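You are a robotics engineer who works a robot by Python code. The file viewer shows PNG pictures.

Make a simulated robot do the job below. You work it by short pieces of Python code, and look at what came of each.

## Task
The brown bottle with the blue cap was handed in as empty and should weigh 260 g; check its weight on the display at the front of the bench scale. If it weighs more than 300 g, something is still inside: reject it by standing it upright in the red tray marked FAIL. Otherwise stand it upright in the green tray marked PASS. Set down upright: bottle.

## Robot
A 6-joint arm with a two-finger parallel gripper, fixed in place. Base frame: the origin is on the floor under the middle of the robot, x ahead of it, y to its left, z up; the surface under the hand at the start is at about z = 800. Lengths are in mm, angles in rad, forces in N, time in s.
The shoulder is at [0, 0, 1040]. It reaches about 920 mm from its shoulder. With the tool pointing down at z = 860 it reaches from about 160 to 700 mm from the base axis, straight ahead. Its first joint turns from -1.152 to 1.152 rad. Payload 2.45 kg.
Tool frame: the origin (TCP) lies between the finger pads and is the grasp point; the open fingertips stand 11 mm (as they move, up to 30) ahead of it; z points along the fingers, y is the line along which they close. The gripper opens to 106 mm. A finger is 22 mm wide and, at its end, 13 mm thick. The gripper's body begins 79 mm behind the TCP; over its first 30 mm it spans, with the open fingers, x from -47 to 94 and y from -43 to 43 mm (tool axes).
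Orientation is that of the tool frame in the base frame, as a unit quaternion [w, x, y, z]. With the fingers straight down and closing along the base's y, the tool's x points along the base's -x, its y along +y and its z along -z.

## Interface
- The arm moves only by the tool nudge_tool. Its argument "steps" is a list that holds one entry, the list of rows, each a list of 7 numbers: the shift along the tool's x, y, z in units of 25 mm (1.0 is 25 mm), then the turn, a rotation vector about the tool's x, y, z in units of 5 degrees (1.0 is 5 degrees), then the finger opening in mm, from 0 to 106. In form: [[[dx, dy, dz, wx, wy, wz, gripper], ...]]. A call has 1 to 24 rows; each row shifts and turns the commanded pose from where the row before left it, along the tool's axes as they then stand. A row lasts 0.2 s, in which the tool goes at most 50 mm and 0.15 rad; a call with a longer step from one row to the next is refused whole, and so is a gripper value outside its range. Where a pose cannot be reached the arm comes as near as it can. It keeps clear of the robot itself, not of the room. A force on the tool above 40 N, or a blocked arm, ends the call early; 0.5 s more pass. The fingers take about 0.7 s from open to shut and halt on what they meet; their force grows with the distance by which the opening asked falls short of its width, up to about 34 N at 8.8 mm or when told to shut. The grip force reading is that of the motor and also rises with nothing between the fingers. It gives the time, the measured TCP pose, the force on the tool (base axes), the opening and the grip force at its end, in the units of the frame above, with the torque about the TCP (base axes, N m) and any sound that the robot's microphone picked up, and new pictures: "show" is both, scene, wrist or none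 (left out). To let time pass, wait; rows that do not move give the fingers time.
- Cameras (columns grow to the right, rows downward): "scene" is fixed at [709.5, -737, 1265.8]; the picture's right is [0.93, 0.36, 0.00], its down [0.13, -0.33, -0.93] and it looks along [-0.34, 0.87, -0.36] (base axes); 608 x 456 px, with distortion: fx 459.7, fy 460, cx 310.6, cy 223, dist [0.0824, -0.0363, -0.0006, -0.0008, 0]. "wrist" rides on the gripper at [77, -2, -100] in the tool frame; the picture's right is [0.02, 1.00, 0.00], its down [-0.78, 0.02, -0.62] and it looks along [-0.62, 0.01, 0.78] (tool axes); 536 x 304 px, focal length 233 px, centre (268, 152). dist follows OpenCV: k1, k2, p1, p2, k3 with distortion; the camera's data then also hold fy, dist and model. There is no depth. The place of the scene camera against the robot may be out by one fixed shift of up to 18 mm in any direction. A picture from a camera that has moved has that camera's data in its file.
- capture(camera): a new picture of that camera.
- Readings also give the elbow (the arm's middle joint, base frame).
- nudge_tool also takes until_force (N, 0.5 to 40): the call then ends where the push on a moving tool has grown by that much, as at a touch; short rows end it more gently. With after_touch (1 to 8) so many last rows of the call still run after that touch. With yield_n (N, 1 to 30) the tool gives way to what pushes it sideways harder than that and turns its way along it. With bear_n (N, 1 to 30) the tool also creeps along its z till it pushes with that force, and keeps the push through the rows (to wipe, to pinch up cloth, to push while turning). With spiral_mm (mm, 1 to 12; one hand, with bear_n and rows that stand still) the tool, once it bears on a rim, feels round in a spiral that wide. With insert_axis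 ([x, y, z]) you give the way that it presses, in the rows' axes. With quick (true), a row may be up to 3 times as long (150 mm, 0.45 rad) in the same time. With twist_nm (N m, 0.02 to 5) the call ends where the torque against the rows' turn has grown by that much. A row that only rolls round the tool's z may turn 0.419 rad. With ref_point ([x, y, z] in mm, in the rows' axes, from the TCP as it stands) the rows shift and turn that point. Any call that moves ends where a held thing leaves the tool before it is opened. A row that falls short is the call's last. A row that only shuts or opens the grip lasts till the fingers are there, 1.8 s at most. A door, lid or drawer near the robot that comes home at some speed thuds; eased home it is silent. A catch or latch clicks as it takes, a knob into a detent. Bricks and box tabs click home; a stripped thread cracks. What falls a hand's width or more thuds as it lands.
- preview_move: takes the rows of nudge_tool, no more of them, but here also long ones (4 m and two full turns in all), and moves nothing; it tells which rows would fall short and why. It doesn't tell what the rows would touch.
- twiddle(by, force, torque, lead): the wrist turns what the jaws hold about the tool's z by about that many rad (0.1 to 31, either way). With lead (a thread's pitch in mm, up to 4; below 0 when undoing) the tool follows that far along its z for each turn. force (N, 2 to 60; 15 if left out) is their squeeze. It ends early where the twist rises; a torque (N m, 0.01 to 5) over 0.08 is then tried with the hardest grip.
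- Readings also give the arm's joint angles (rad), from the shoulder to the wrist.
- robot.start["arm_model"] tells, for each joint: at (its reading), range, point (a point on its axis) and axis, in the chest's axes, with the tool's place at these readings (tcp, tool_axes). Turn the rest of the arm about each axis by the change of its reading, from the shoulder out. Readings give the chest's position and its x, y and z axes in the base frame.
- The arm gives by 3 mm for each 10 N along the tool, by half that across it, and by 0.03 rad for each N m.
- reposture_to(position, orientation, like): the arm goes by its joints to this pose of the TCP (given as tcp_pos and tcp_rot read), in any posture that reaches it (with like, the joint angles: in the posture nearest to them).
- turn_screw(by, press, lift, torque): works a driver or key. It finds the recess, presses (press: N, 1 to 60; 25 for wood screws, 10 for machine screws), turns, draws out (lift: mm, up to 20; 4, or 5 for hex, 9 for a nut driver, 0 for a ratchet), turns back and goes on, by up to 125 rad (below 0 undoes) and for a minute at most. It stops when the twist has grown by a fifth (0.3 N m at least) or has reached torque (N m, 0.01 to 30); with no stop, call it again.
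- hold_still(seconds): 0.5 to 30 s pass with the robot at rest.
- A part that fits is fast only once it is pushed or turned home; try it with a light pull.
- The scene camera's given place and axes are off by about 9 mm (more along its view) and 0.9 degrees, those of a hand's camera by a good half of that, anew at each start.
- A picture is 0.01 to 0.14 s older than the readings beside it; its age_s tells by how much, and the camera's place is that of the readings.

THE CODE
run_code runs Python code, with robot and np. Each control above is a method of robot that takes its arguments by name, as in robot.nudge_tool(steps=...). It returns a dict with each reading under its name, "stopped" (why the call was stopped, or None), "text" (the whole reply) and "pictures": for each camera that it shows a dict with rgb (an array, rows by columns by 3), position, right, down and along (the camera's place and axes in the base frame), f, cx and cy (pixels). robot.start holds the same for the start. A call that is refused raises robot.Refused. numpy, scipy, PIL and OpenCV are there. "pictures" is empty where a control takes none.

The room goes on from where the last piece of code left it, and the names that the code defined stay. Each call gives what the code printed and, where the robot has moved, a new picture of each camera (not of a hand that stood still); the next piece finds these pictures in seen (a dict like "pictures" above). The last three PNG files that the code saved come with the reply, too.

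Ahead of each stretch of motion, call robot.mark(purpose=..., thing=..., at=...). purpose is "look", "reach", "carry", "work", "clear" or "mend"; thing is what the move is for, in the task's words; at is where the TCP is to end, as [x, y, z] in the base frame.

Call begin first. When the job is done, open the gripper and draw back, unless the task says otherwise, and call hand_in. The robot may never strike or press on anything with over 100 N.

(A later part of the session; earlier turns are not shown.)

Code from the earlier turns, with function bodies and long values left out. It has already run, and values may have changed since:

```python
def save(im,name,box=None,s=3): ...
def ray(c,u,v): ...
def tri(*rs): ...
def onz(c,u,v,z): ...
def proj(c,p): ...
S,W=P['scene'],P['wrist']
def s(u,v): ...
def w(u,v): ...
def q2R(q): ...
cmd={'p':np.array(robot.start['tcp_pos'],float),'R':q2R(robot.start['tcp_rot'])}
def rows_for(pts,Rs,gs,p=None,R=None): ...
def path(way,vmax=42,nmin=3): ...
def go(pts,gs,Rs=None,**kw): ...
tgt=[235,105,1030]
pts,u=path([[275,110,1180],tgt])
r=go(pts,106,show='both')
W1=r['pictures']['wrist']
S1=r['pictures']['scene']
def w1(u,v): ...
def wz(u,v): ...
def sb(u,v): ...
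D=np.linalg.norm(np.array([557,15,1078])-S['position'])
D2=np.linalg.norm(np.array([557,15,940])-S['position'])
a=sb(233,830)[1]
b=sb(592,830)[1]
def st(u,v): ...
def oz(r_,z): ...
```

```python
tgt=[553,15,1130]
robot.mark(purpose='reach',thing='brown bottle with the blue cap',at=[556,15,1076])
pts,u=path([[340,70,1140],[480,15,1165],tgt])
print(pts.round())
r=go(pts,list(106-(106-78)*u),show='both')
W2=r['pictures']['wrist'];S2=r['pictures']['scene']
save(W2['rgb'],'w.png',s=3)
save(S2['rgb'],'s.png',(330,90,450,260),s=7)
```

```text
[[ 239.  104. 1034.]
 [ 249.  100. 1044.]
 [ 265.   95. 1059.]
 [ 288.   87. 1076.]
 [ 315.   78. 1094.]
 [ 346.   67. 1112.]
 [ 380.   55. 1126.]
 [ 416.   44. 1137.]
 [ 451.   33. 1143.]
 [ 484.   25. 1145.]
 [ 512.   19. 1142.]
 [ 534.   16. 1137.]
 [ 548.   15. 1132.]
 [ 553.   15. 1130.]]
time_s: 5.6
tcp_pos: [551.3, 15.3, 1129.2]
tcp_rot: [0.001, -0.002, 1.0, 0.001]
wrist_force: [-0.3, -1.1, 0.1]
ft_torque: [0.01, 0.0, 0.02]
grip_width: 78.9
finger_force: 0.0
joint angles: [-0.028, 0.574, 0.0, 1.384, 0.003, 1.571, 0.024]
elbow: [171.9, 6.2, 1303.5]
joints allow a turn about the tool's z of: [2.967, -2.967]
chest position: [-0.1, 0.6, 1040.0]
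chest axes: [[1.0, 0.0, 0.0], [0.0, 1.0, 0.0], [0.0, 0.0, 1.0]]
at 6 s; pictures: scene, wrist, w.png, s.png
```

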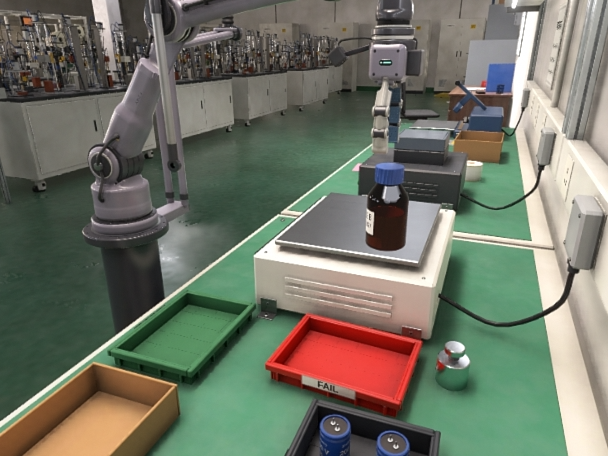

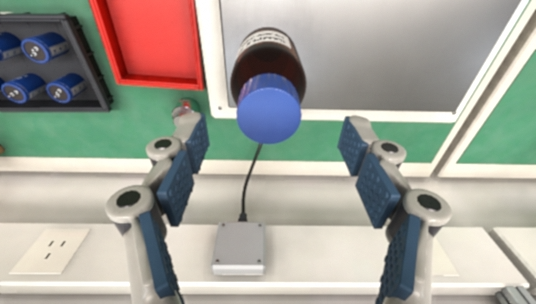

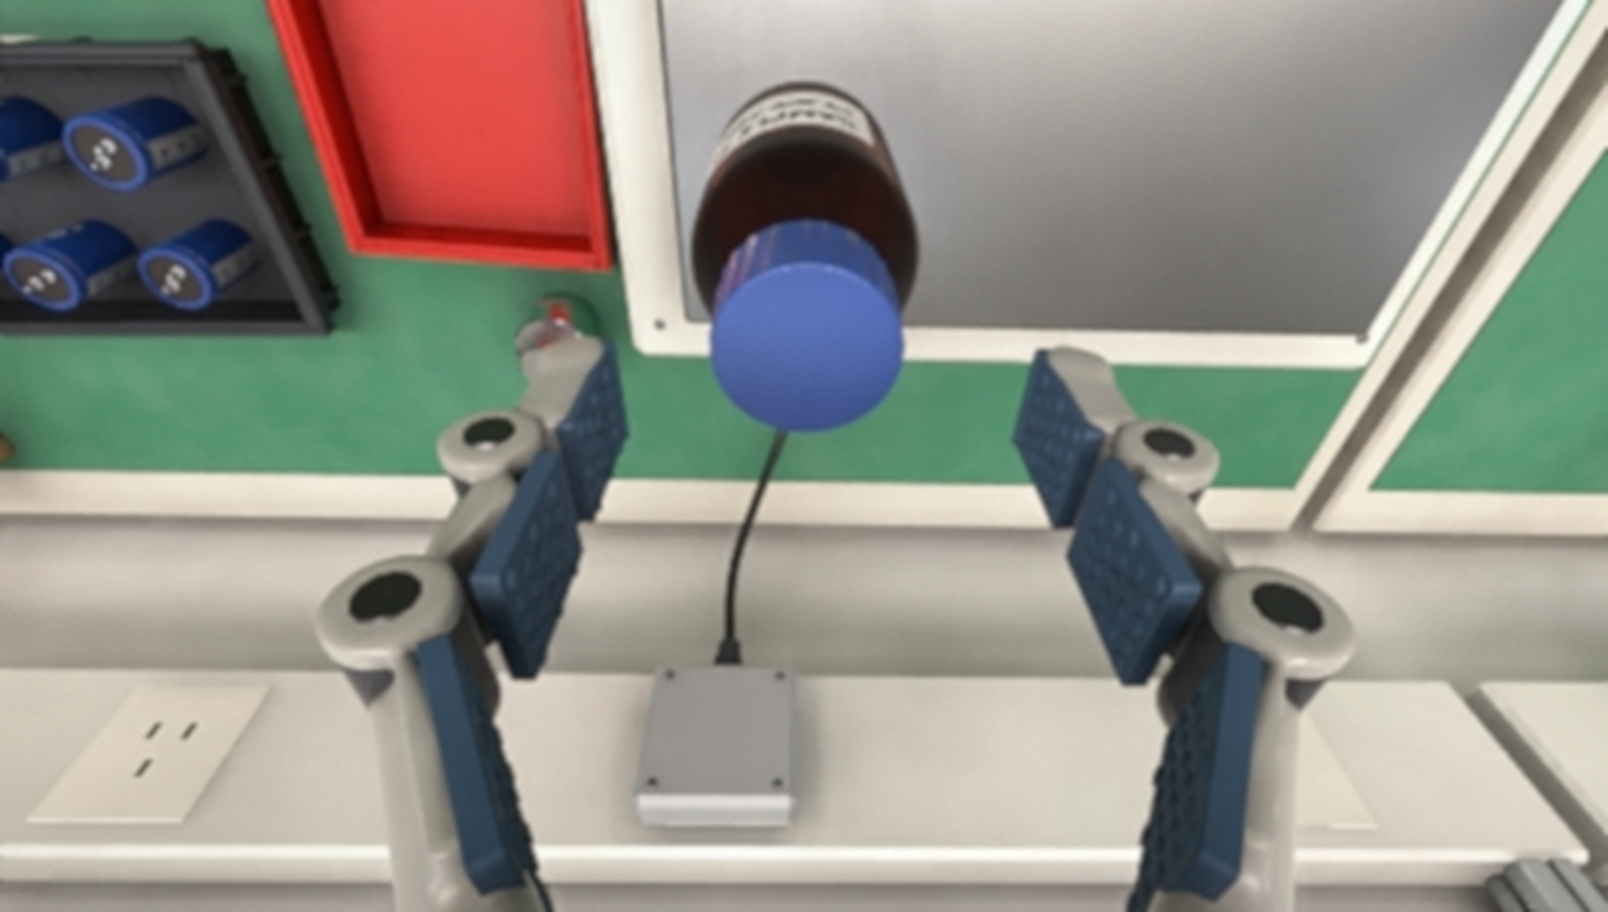

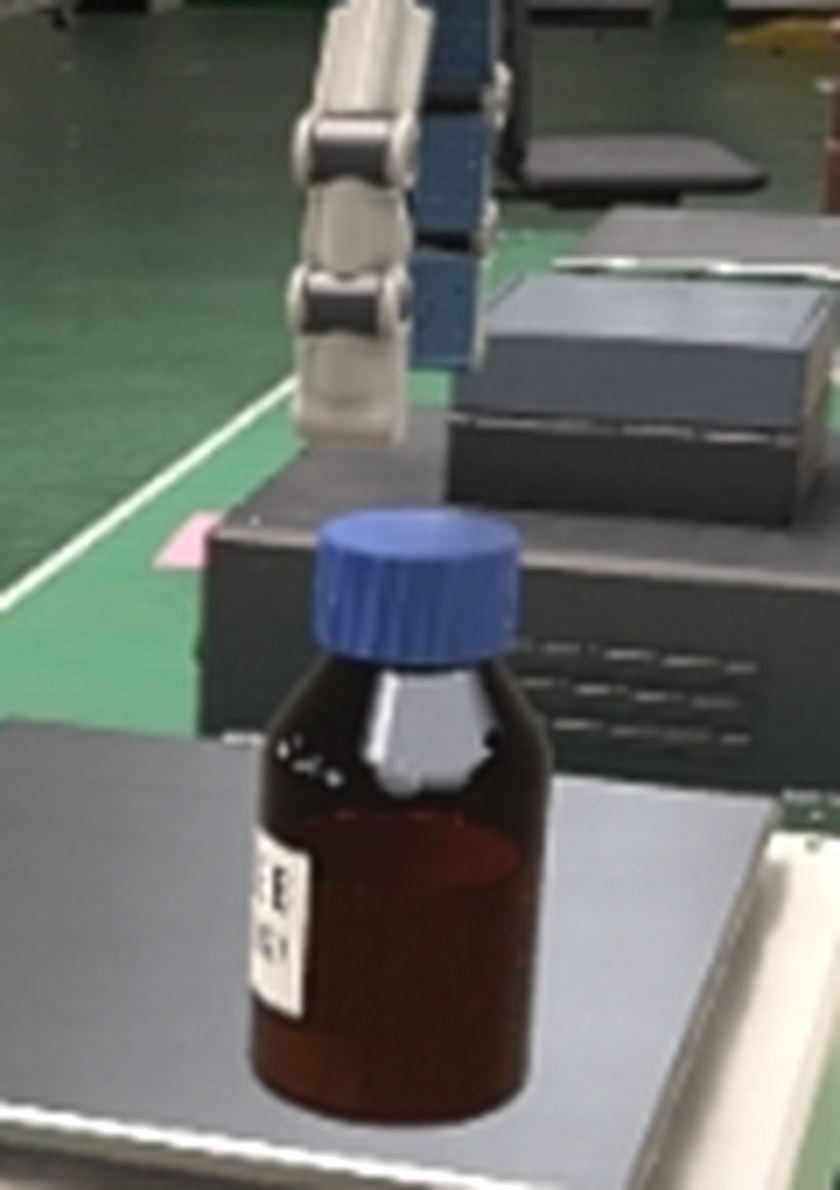

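```python
def w2(u,v):return ray(W2,u/3-.5,v/3-.5)
print('cap W+W2',tri(wz(742,953),w2(807,346)),' S+W2',tri(sb(450,146),w2(807,346)))
for z in (1075,1080,1085):
    e=np.array([oz(w2(*uv),z) for uv in [(711,345),(903,347),(807,263),(807,431)]])
    print(z,e[:2,1].mean(),e[2:,0].mean(),np.linalg.norm(e[0]-e[1]),np.linalg.norm(e[2]-e[3]))
# fingertip pad corners: near (x-) and far (x+)
tcp=np.array(r['tcp_pos'])
def ony(r_,y):o,d=r_;return (o+d*(y-o[1])/d[1]).round(1)
for z in (1104,1107,1110,1113):
    print(z,[oz(w2(*uv),z)-tcp for uv in [(611,345),(628,432),(1036,351),(1013,438)]])
# scene: tips
def s2(u,v):return ray(S2,330+u/7-.5,90+v/7-.5)
print('far tip',ony(s2(432,367),15.3+39.5),'near tip',ony(s2(352,443),15.3-39.5-6),'cap',ony(s2(420,533),15))
print('red',tri(st(905,690),w2(352,252)),tri(st(1035,308),w2(611,269)))
```

```text
cap W+W2 (array([ 557.4,   15.8, 1081.3]), [0.7, 0.7])  S+W2 (array([ 558.2,   16. , 1078.5]), [1.2, 1.2])
1075 16.45 563.85 47.7026204730935 47.71509195212773
1080 16.4 560.9 46.20270554848493 46.215581787964155
1085 16.3 558.05 44.60280260252712 44.71353262715879
1104 [array([ -5.5, -38.8, -25.2]), array([ 16.3, -38.3, -25.2]), array([ -6. ,  47. , -25.2]), array([ 16. ,  47. , -25.2])]
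1107 [array([ -7.2, -37.9, -22.2]), array([ 14. , -37.4, -22.2]), array([ -7.7,  45.9, -22.2]), array([ 13.8,  45.8, -22.2])]
1110 [array([ -8.9, -37. , -19.2]), array([ 11.8, -36.5, -19.2]), array([ -9.4,  44.7, -19.2]), array([ 11.6,  44.6, -19.2])]
1113 [array([-10.6, -36.1, -16.2]), array([  9.6, -35.6, -16.2]), array([-11.1,  43.5, -16.2]), array([  9.3,  43.5, -16.2])]
far tip [ 549.5   54.8 1110.1] near tip [ 549.9  -30.2 1108.6] cap [ 557.3   15.  1078.2]
red (array([ 643.2, -248.5,  829.9]), [0.1, 0.1]) (array([649.4, -98. , 829.6]), [0.8, 0.8])
at 6 s; pictures: none, as the robot has not moved
```

```python
robot.mark(purpose='reach',thing='brown bottle with the blue cap',at=[559,12,1078])
pts,u=path([[560.3,11.8,1115],[560.3,11.8,1078.5]],vmax=20,nmin=4)
pts=list(pts); gs=list(78-6*u)
pts+= [pts[-1]]; gs+=[36]
r=go(pts,gs,show='both')
W3=r['pictures']['wrist'];S3=r['pictures']['scene']
save(W3['rgb'],'w.png',s=3)
save(S3['rgb'],'s.png',(330,90,450,260),s=7)
```

```text
time_s: 7.3
tcp_pos: [560.0, 12.8, 1079.1]
tcp_rot: [0.002, -0.002, 1.0, 0.0]
wrist_force: [-0.1, 0.0, 2.2]
ft_torque: [-0.01, 0.01, 0.0]
grip_width: 45.8
finger_force: 28.2
joint angles: [-0.023, 0.588, 0.0, 1.553, 0.002, 1.569, 0.019]
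elbow: [171.3, 3.5, 1302.8]
joints allow a turn about the tool's z of: [2.967, -2.967]
chest position: [-0.1, 0.6, 1040.0]
chest axes: [[1.0, 0.0, 0.0], [0.0, 1.0, 0.0], [0.0, 0.0, 1.0]]
at 7 s; pictures: scene, wrist, w.png, s.png
```

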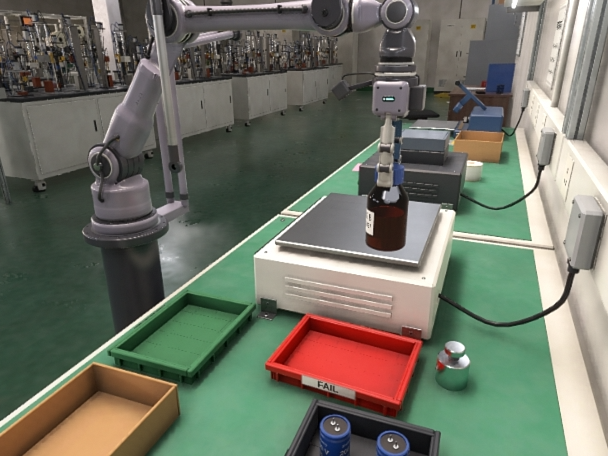

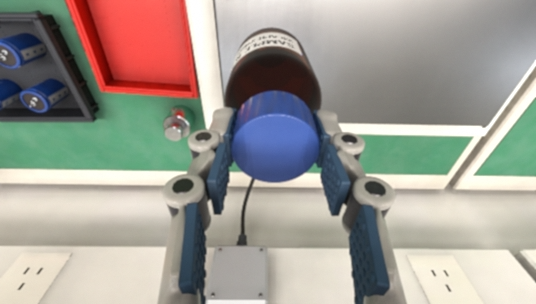

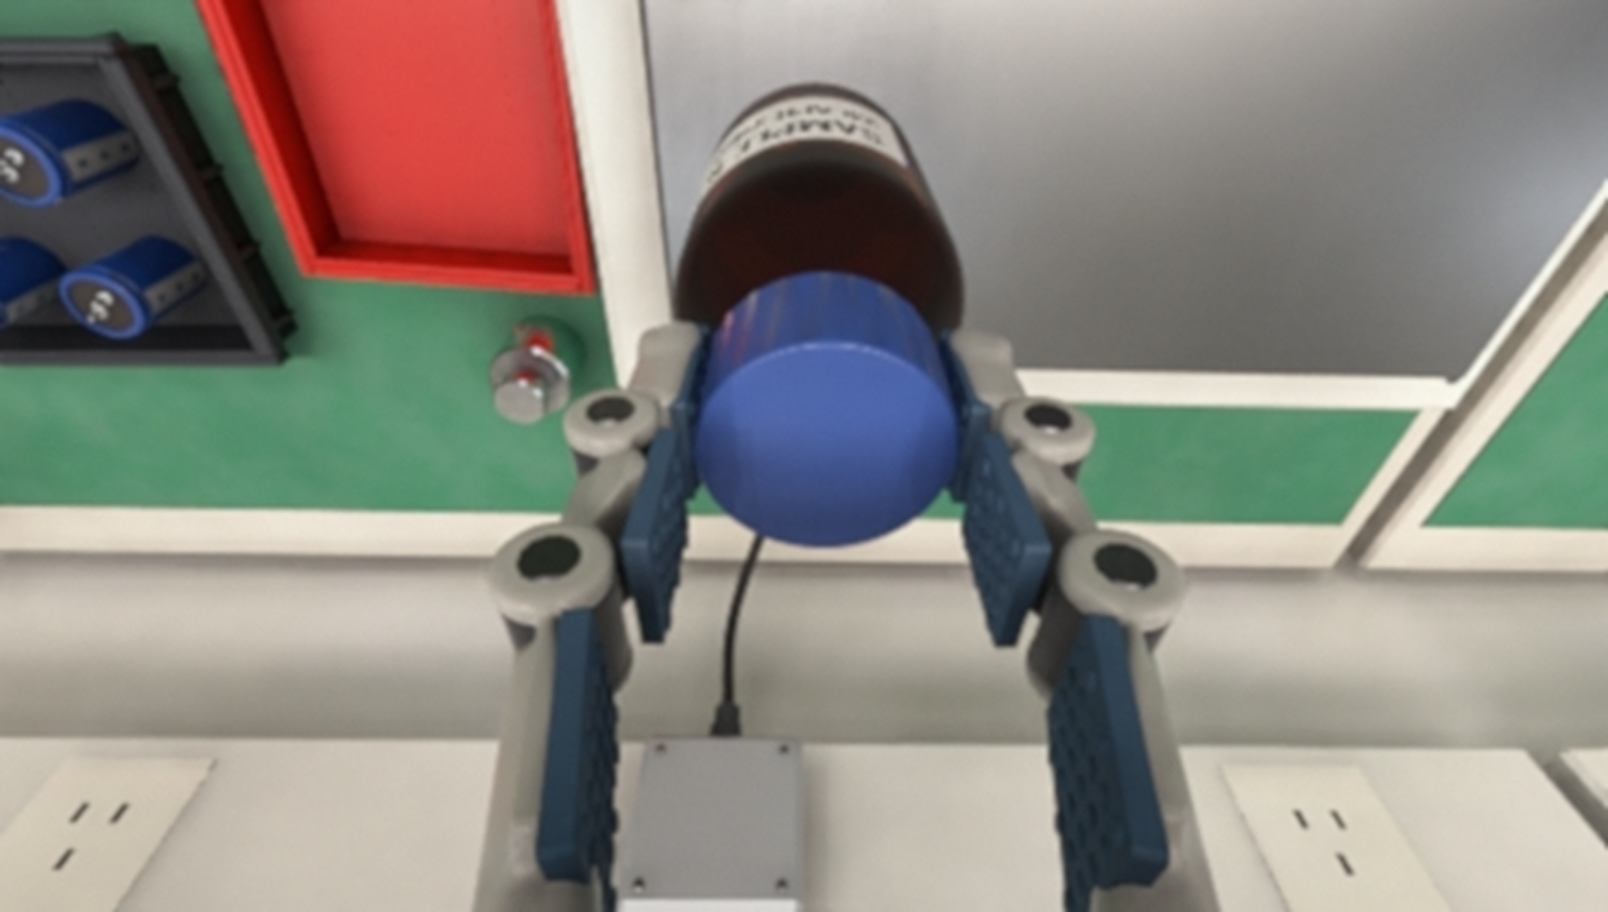

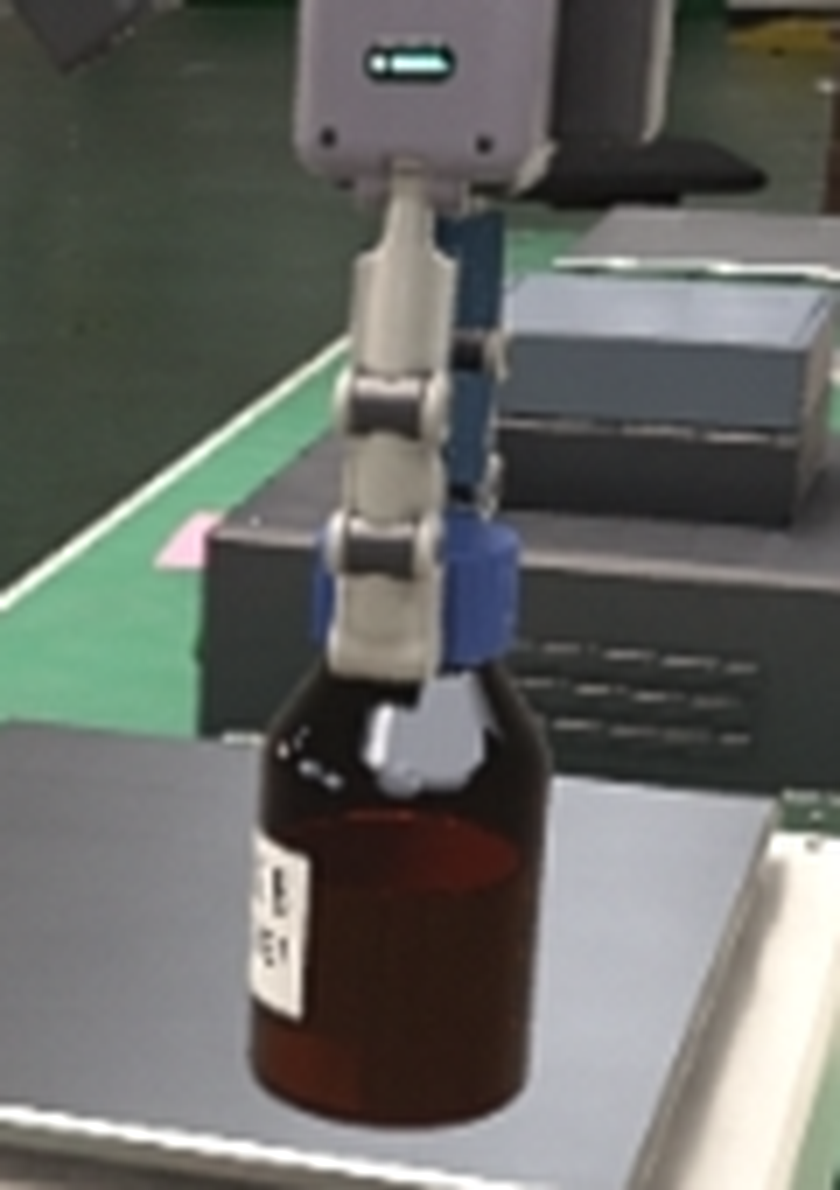

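```python
tgt=[547,-172,962]
pts,u=path([[560,12,1150],[556,-40,1130],[547,-180,1170],[547,-174,1090],tgt],vmax=32)
print(pts.round())
# clearance of the bottle's bottom edge to the scale (plate edge y=-40,z=938; body edge y=-72,z=920)
cl=[min(np.hypot(max(0,ye-(p[1]+35)),max(0,p[2]-143-ze)) for ye,ze in((-42,936),(-74,920))) for p in pts]
print(np.round(cl))
assert min(cl[3:])>15
robot.mark(purpose='carry',thing='brown bottle to the red tray marked FAIL',at=[547,-172,946])
r=go(pts,36,show='both')
W4=r['pictures']['wrist'];S4=r['pictures']['scene']
save(W4['rgb'],'w.png',s=3)
save(S4['rgb'],'s.png',(250,200,490,430),s=5)
```

```text
[[ 560.   12. 1082.]
 [ 560.   11. 1092.]
 [ 560.    6. 1107.]
 [ 559.   -7. 1121.]
 [ 557.  -29. 1131.]
 [ 555.  -55. 1135.]
 [ 553.  -84. 1135.]
 [ 551. -114. 1128.]
 [ 549. -140. 1113.]
 [ 548. -159. 1089.]
 [ 547. -168. 1062.]
 [ 547. -171. 1035.]
 [ 547. -172. 1011.]
 [ 547. -172.  991.]
 [ 547. -172.  975.]
 [ 547. -172.  965.]
 [ 547. -172.  962.]]
[ 3. 13. 28. 42. 52. 56. 56. 62. 59. 56. 59. 62. 63. 63. 63. 63. 63.]
time_s: 11.0
tcp_pos: [547.9, -171.5, 960.3]
tcp_rot: [0.002, -0.002, 1.0, 0.001]
wrist_force: [0.2, -0.3, -4.3]
ft_torque: [0.02, 0.0, 0.03]
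grip_width: 45.8
finger_force: 27.9
joint angles: [0.305, 0.698, 0.0, 1.901, 0.003, 1.571, -0.307]
elbow: [191.0, -58.9, 1279.9]
joints allow a turn about the tool's z of: [3.316, -2.618]
chest position: [-0.0, 0.6, 1040.0]
chest axes: [[1.0, 0.0, -0.0001], [0.0, 1.0, 0.0], [0.0001, 0.0, 1.0]]
at 11 s; pictures: scene, wrist, w.png, s.png
```

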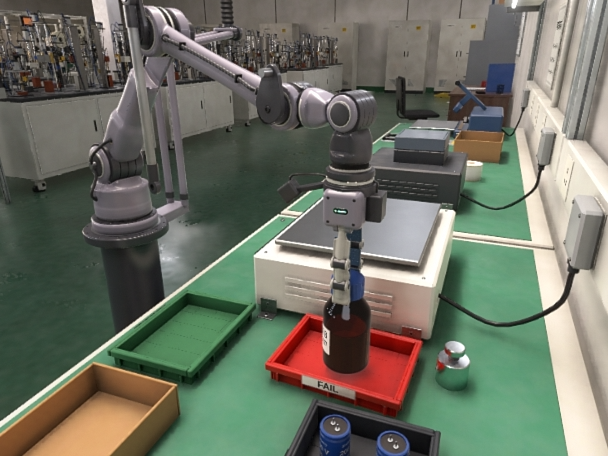

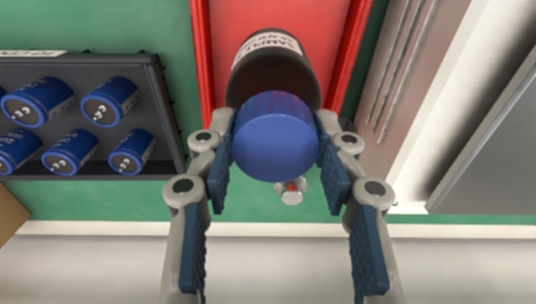

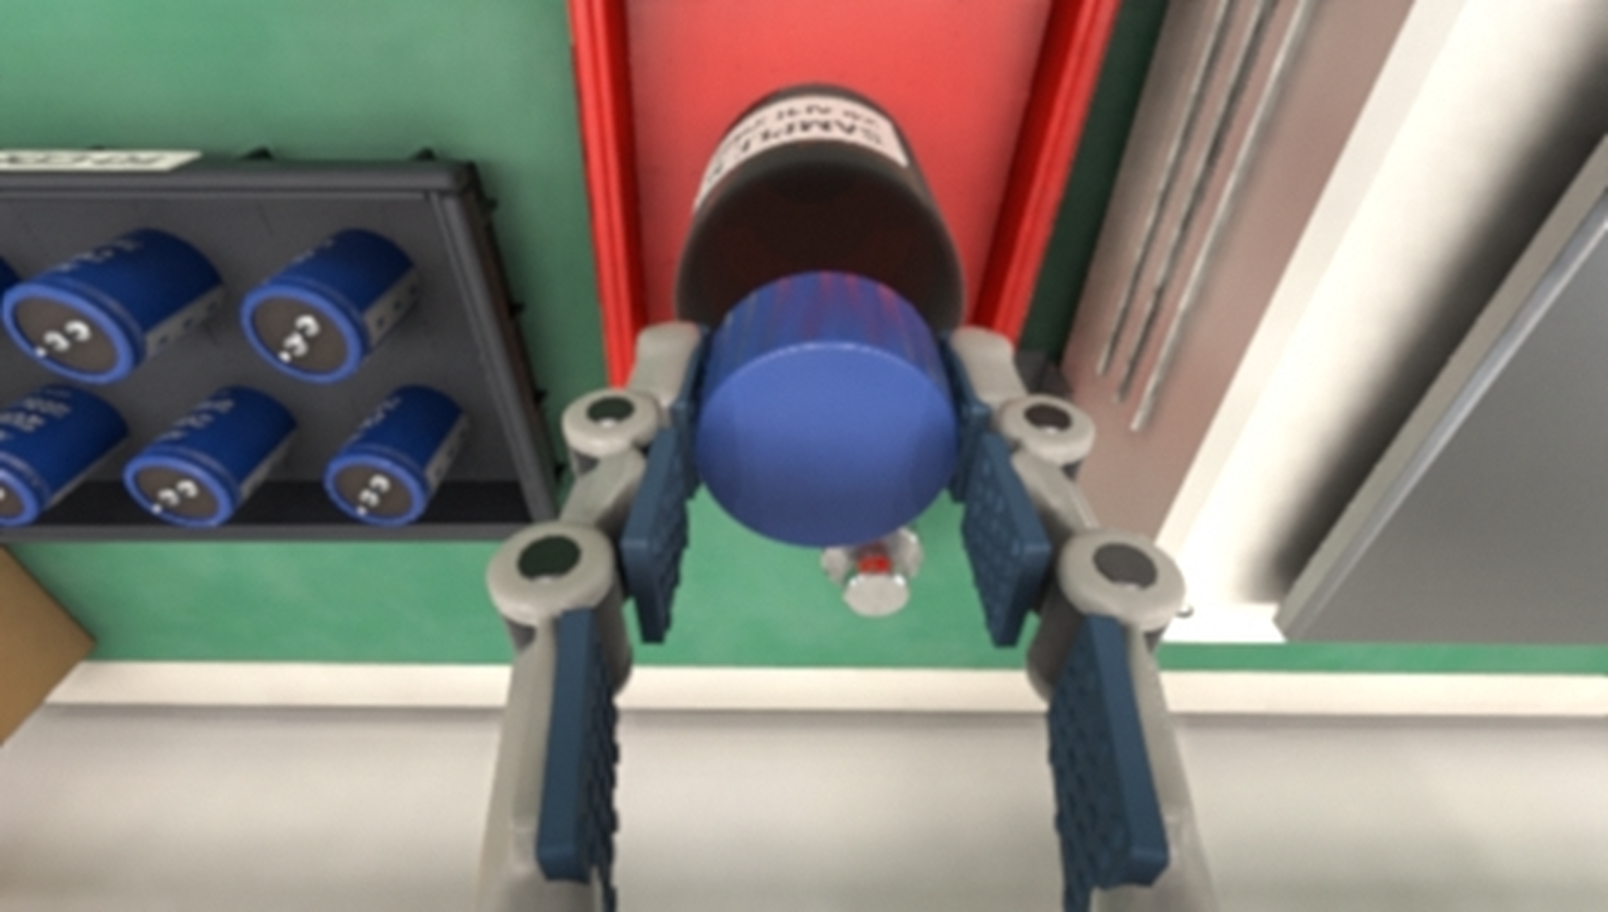

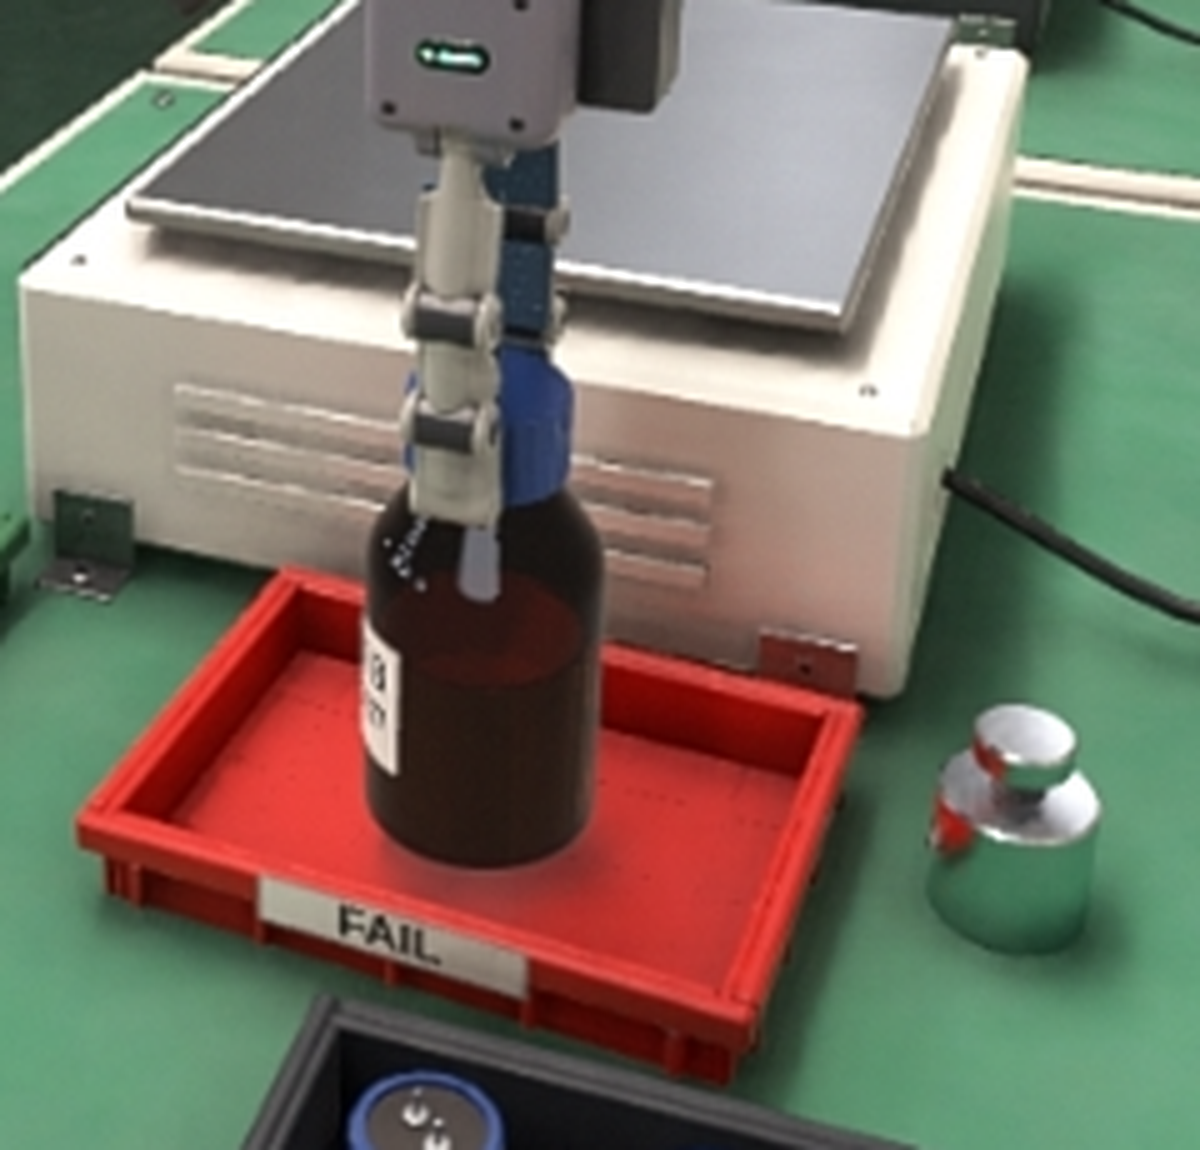

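```python
robot.mark(purpose='carry',thing='brown bottle to the red tray marked FAIL',at=[547,-172,946])
zs=[957,953,950,947.5,945,942.5,940,937.5,935]
r=go([[547,-172,z] for z in zs],36,until_force=3.0,show='both')
print(r['stopped'])
save(r['pictures']['scene']['rgb'],'s.png',(250,200,490,430),s=5)
```

```text
time_s: 12.6
tcp_pos: [546.9, -171.4, 947.0]
tcp_rot: [0.002, -0.002, 1.0, 0.0]
wrist_force: [-0.4, 0.1, -3.7]
ft_torque: [-0.01, 0.03, 0.02]
grip_width: 45.8
finger_force: 28.2
joint angles: [0.305, 0.712, 0.0, 1.936, 0.002, 1.571, -0.307]
elbow: [194.6, -59.3, 1276.8]
joints allow a turn about the tool's z of: [3.316, -2.618]
chest position: [-0.1, 0.6, 1040.0]
chest axes: [[1.0, 0.0, 0.0], [0.0, 1.0, 0.0], [0.0, 0.0, 1.0]]
stopped in row 5: the force on the tool changed by as much as was asked; the commanded pose now lies on the row's line, as far along as the tool got
stopped in row 5: the force on the tool changed by as much as was asked; the commanded pose now lies on the row's line, as far along as the tool got
at 13 s; pictures: scene, wrist, s.png
```

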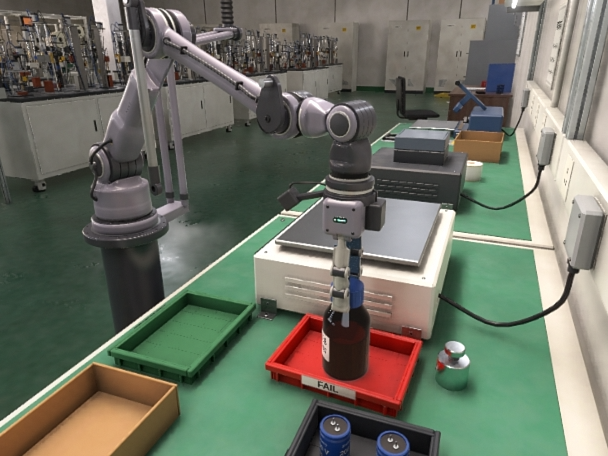

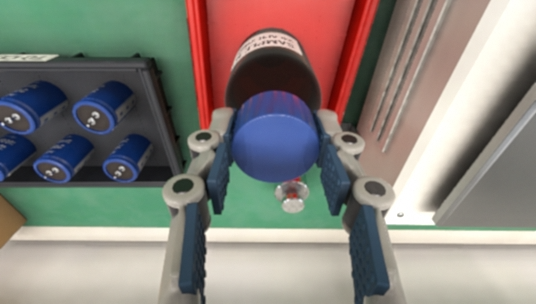

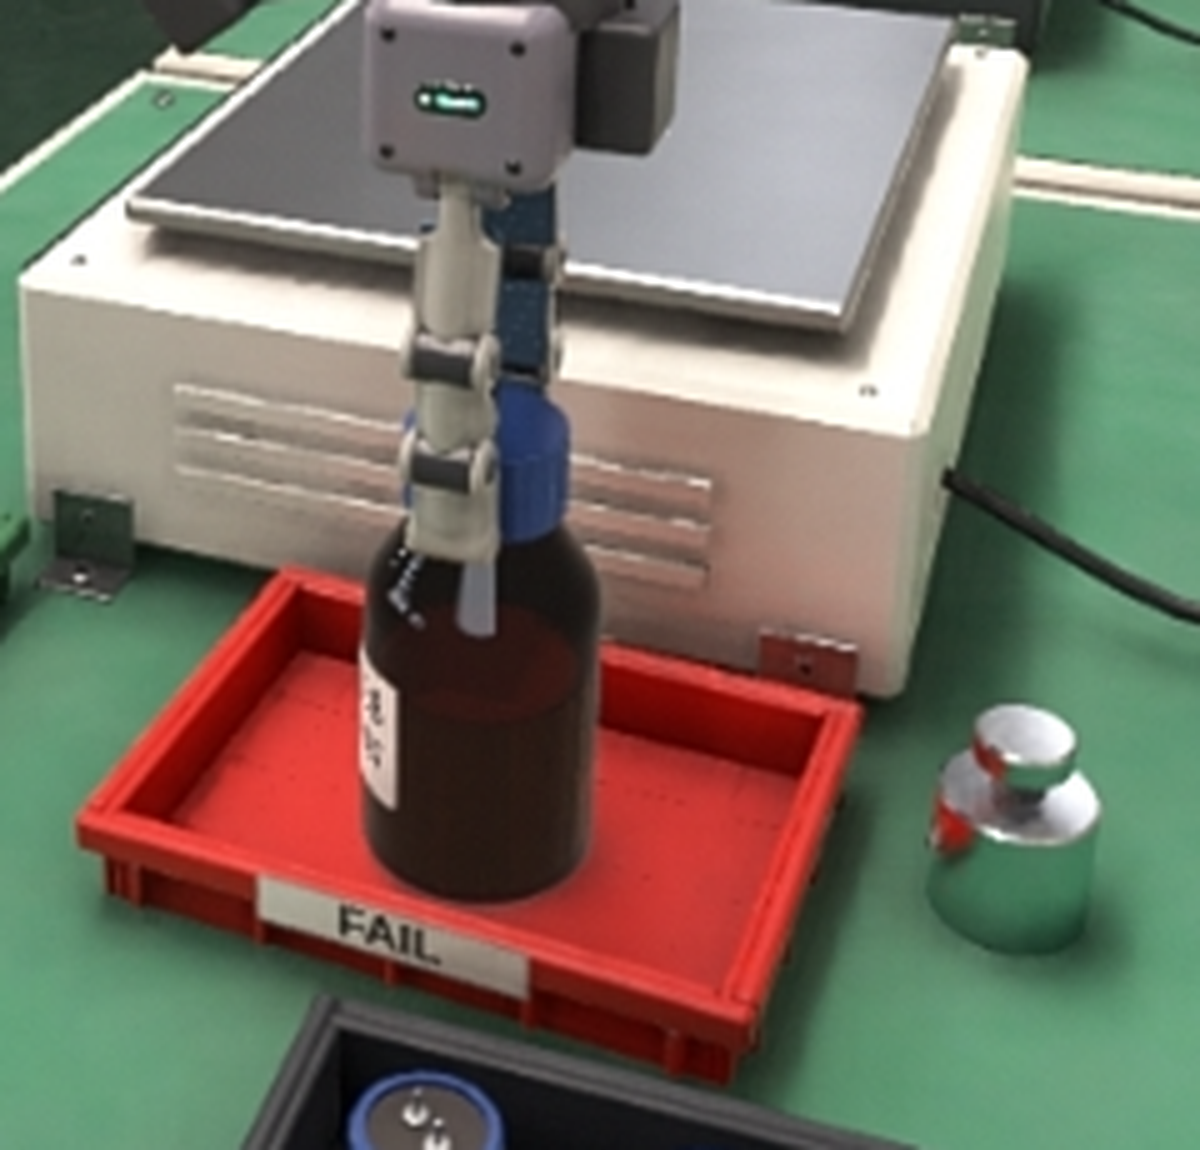

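```python
p=cmd['p'].copy()
r=go([p+[0,0,-1.5]],36)
if r['wrist_force'][2]>-2.0:
    p=cmd['p'].copy()
    tgt=p+[-15,0,125]
    robot.mark(purpose='clear',thing='brown bottle with the blue cap',at=[float(x) for x in tgt.round()])
    pts,u=path([p+[0,0,80],tgt],vmax=35)
    r=go([p]+list(pts),[76]*(len(pts)+1),show='both')
    save(r['pictures']['scene']['rgb'],'s.png',(250,200,490,430),s=5)
    save(r['pictures']['wrist']['rgb'],'w.png',s=3)
```

```text
time_s: 12.9
tcp_pos: [546.9, -171.3, 947.0]
tcp_rot: [0.002, -0.002, 1.0, 0.0]
wrist_force: [0.7, 0.3, 1.2]
ft_torque: [-0.08, -0.02, 0.02]
grip_width: 45.8
finger_force: 27.5
joint angles: [0.305, 0.712, 0.0, 1.936, 0.002, 1.571, -0.307]
elbow: [194.6, -59.3, 1276.8]
joints allow a turn about the tool's z of: [3.316, -2.618]
chest position: [-0.1, 0.6, 1040.0]
chest axes: [[1.0, 0.0, 0.0], [0.0, 1.0, 0.0], [0.0, 0.0, 1.0]]
time_s: 15.4
tcp_pos: [531.0, -173.0, 1071.7]
tcp_rot: [0.002, -0.002, 1.0, 0.0]
wrist_force: [-0.2, -0.3, -0.4]
ft_torque: [-0.01, -0.05, 0.0]
grip_width: 75.8
finger_force: 0.1
joint angles: [0.314, 0.579, 0.0, 1.581, 0.002, 1.571, -0.318]
elbow: [163.3, -52.5, 1299.3]
joints allow a turn about the tool's z of: [3.316, -2.618]
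chest position: [-0.1, 0.6, 1040.0]
chest axes: [[1.0, 0.0, 0.0], [0.0, 1.0, 0.0], [0.0, 0.0, 1.0]]
at 15 s; pictures: scene, wrist, s.png, w.png
```

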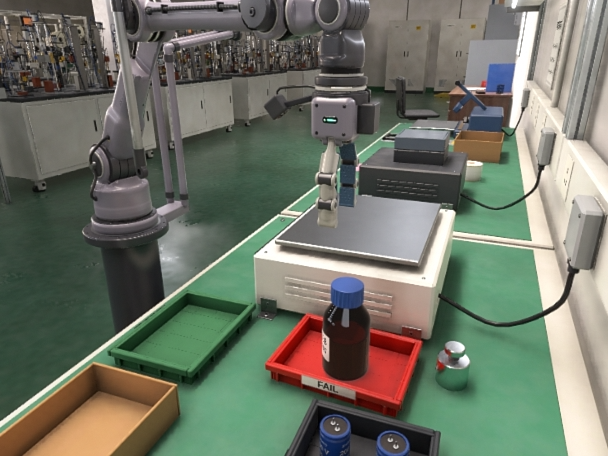

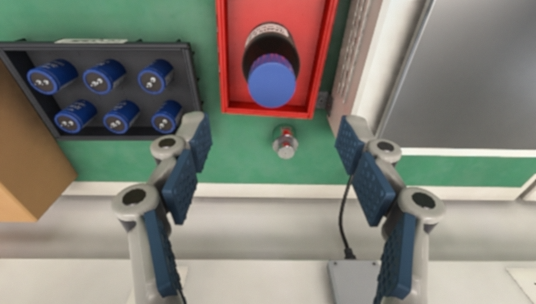

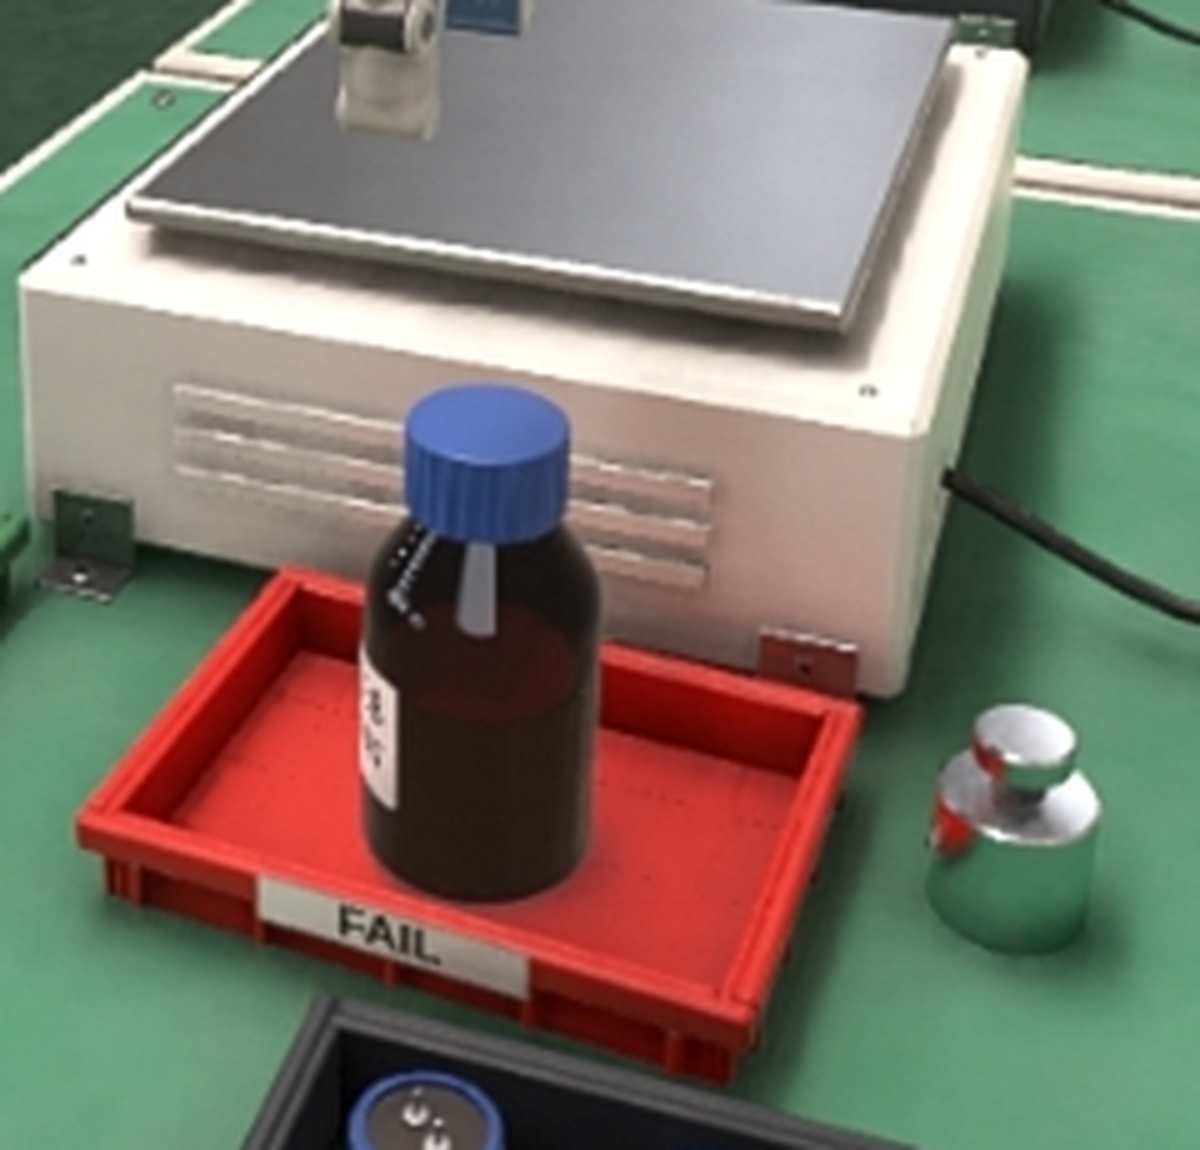

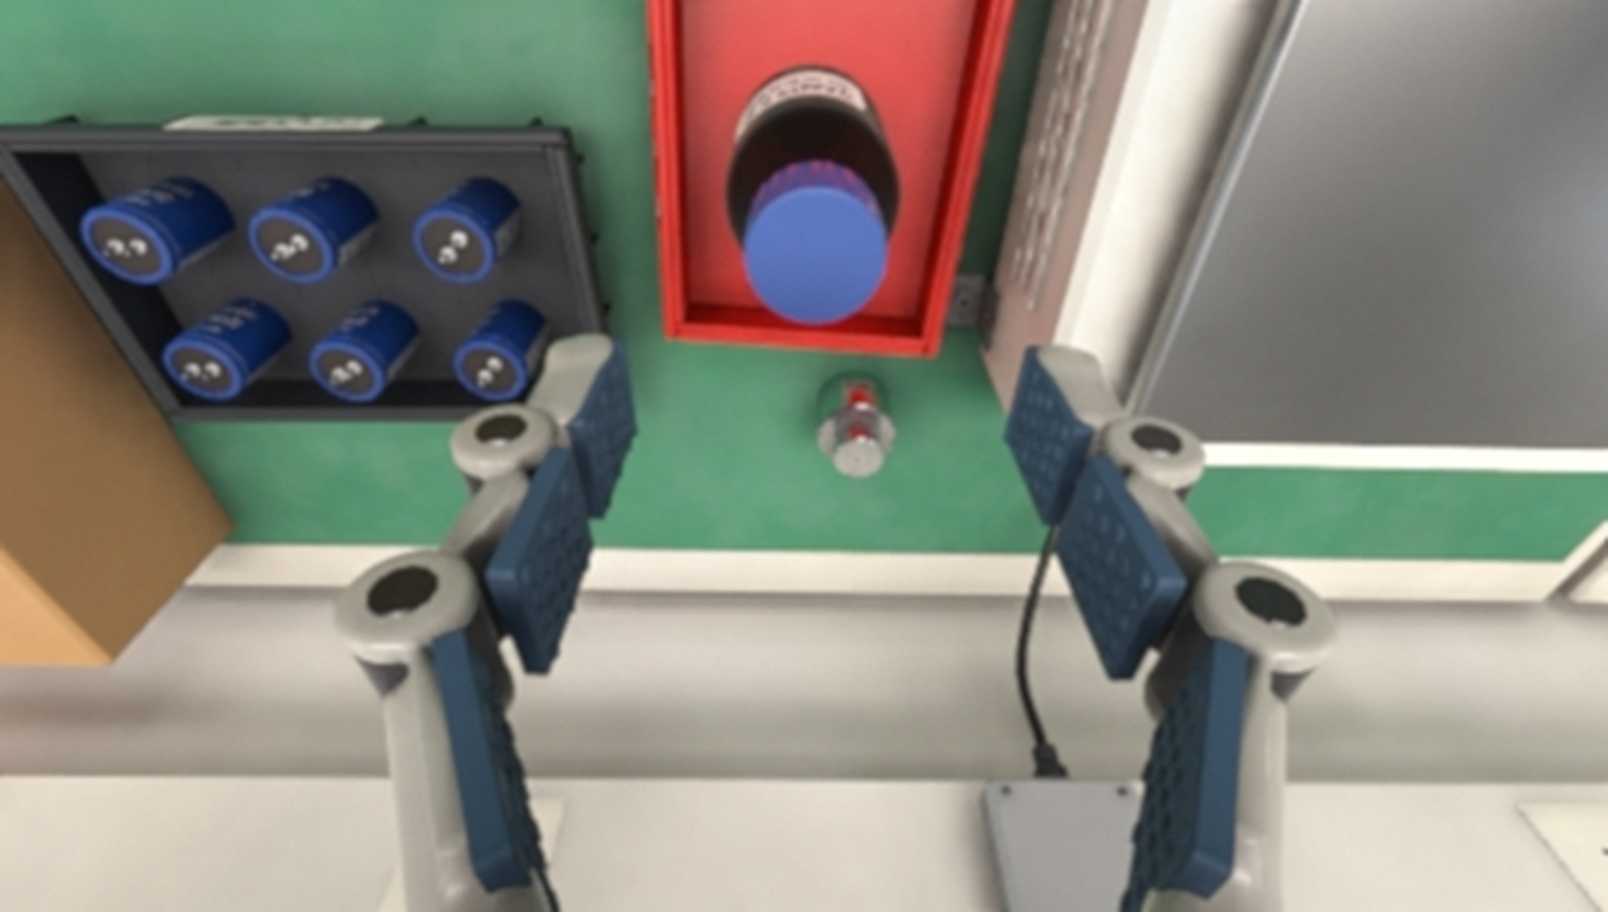

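Request:
hand_in()

```text
Handed in.
```

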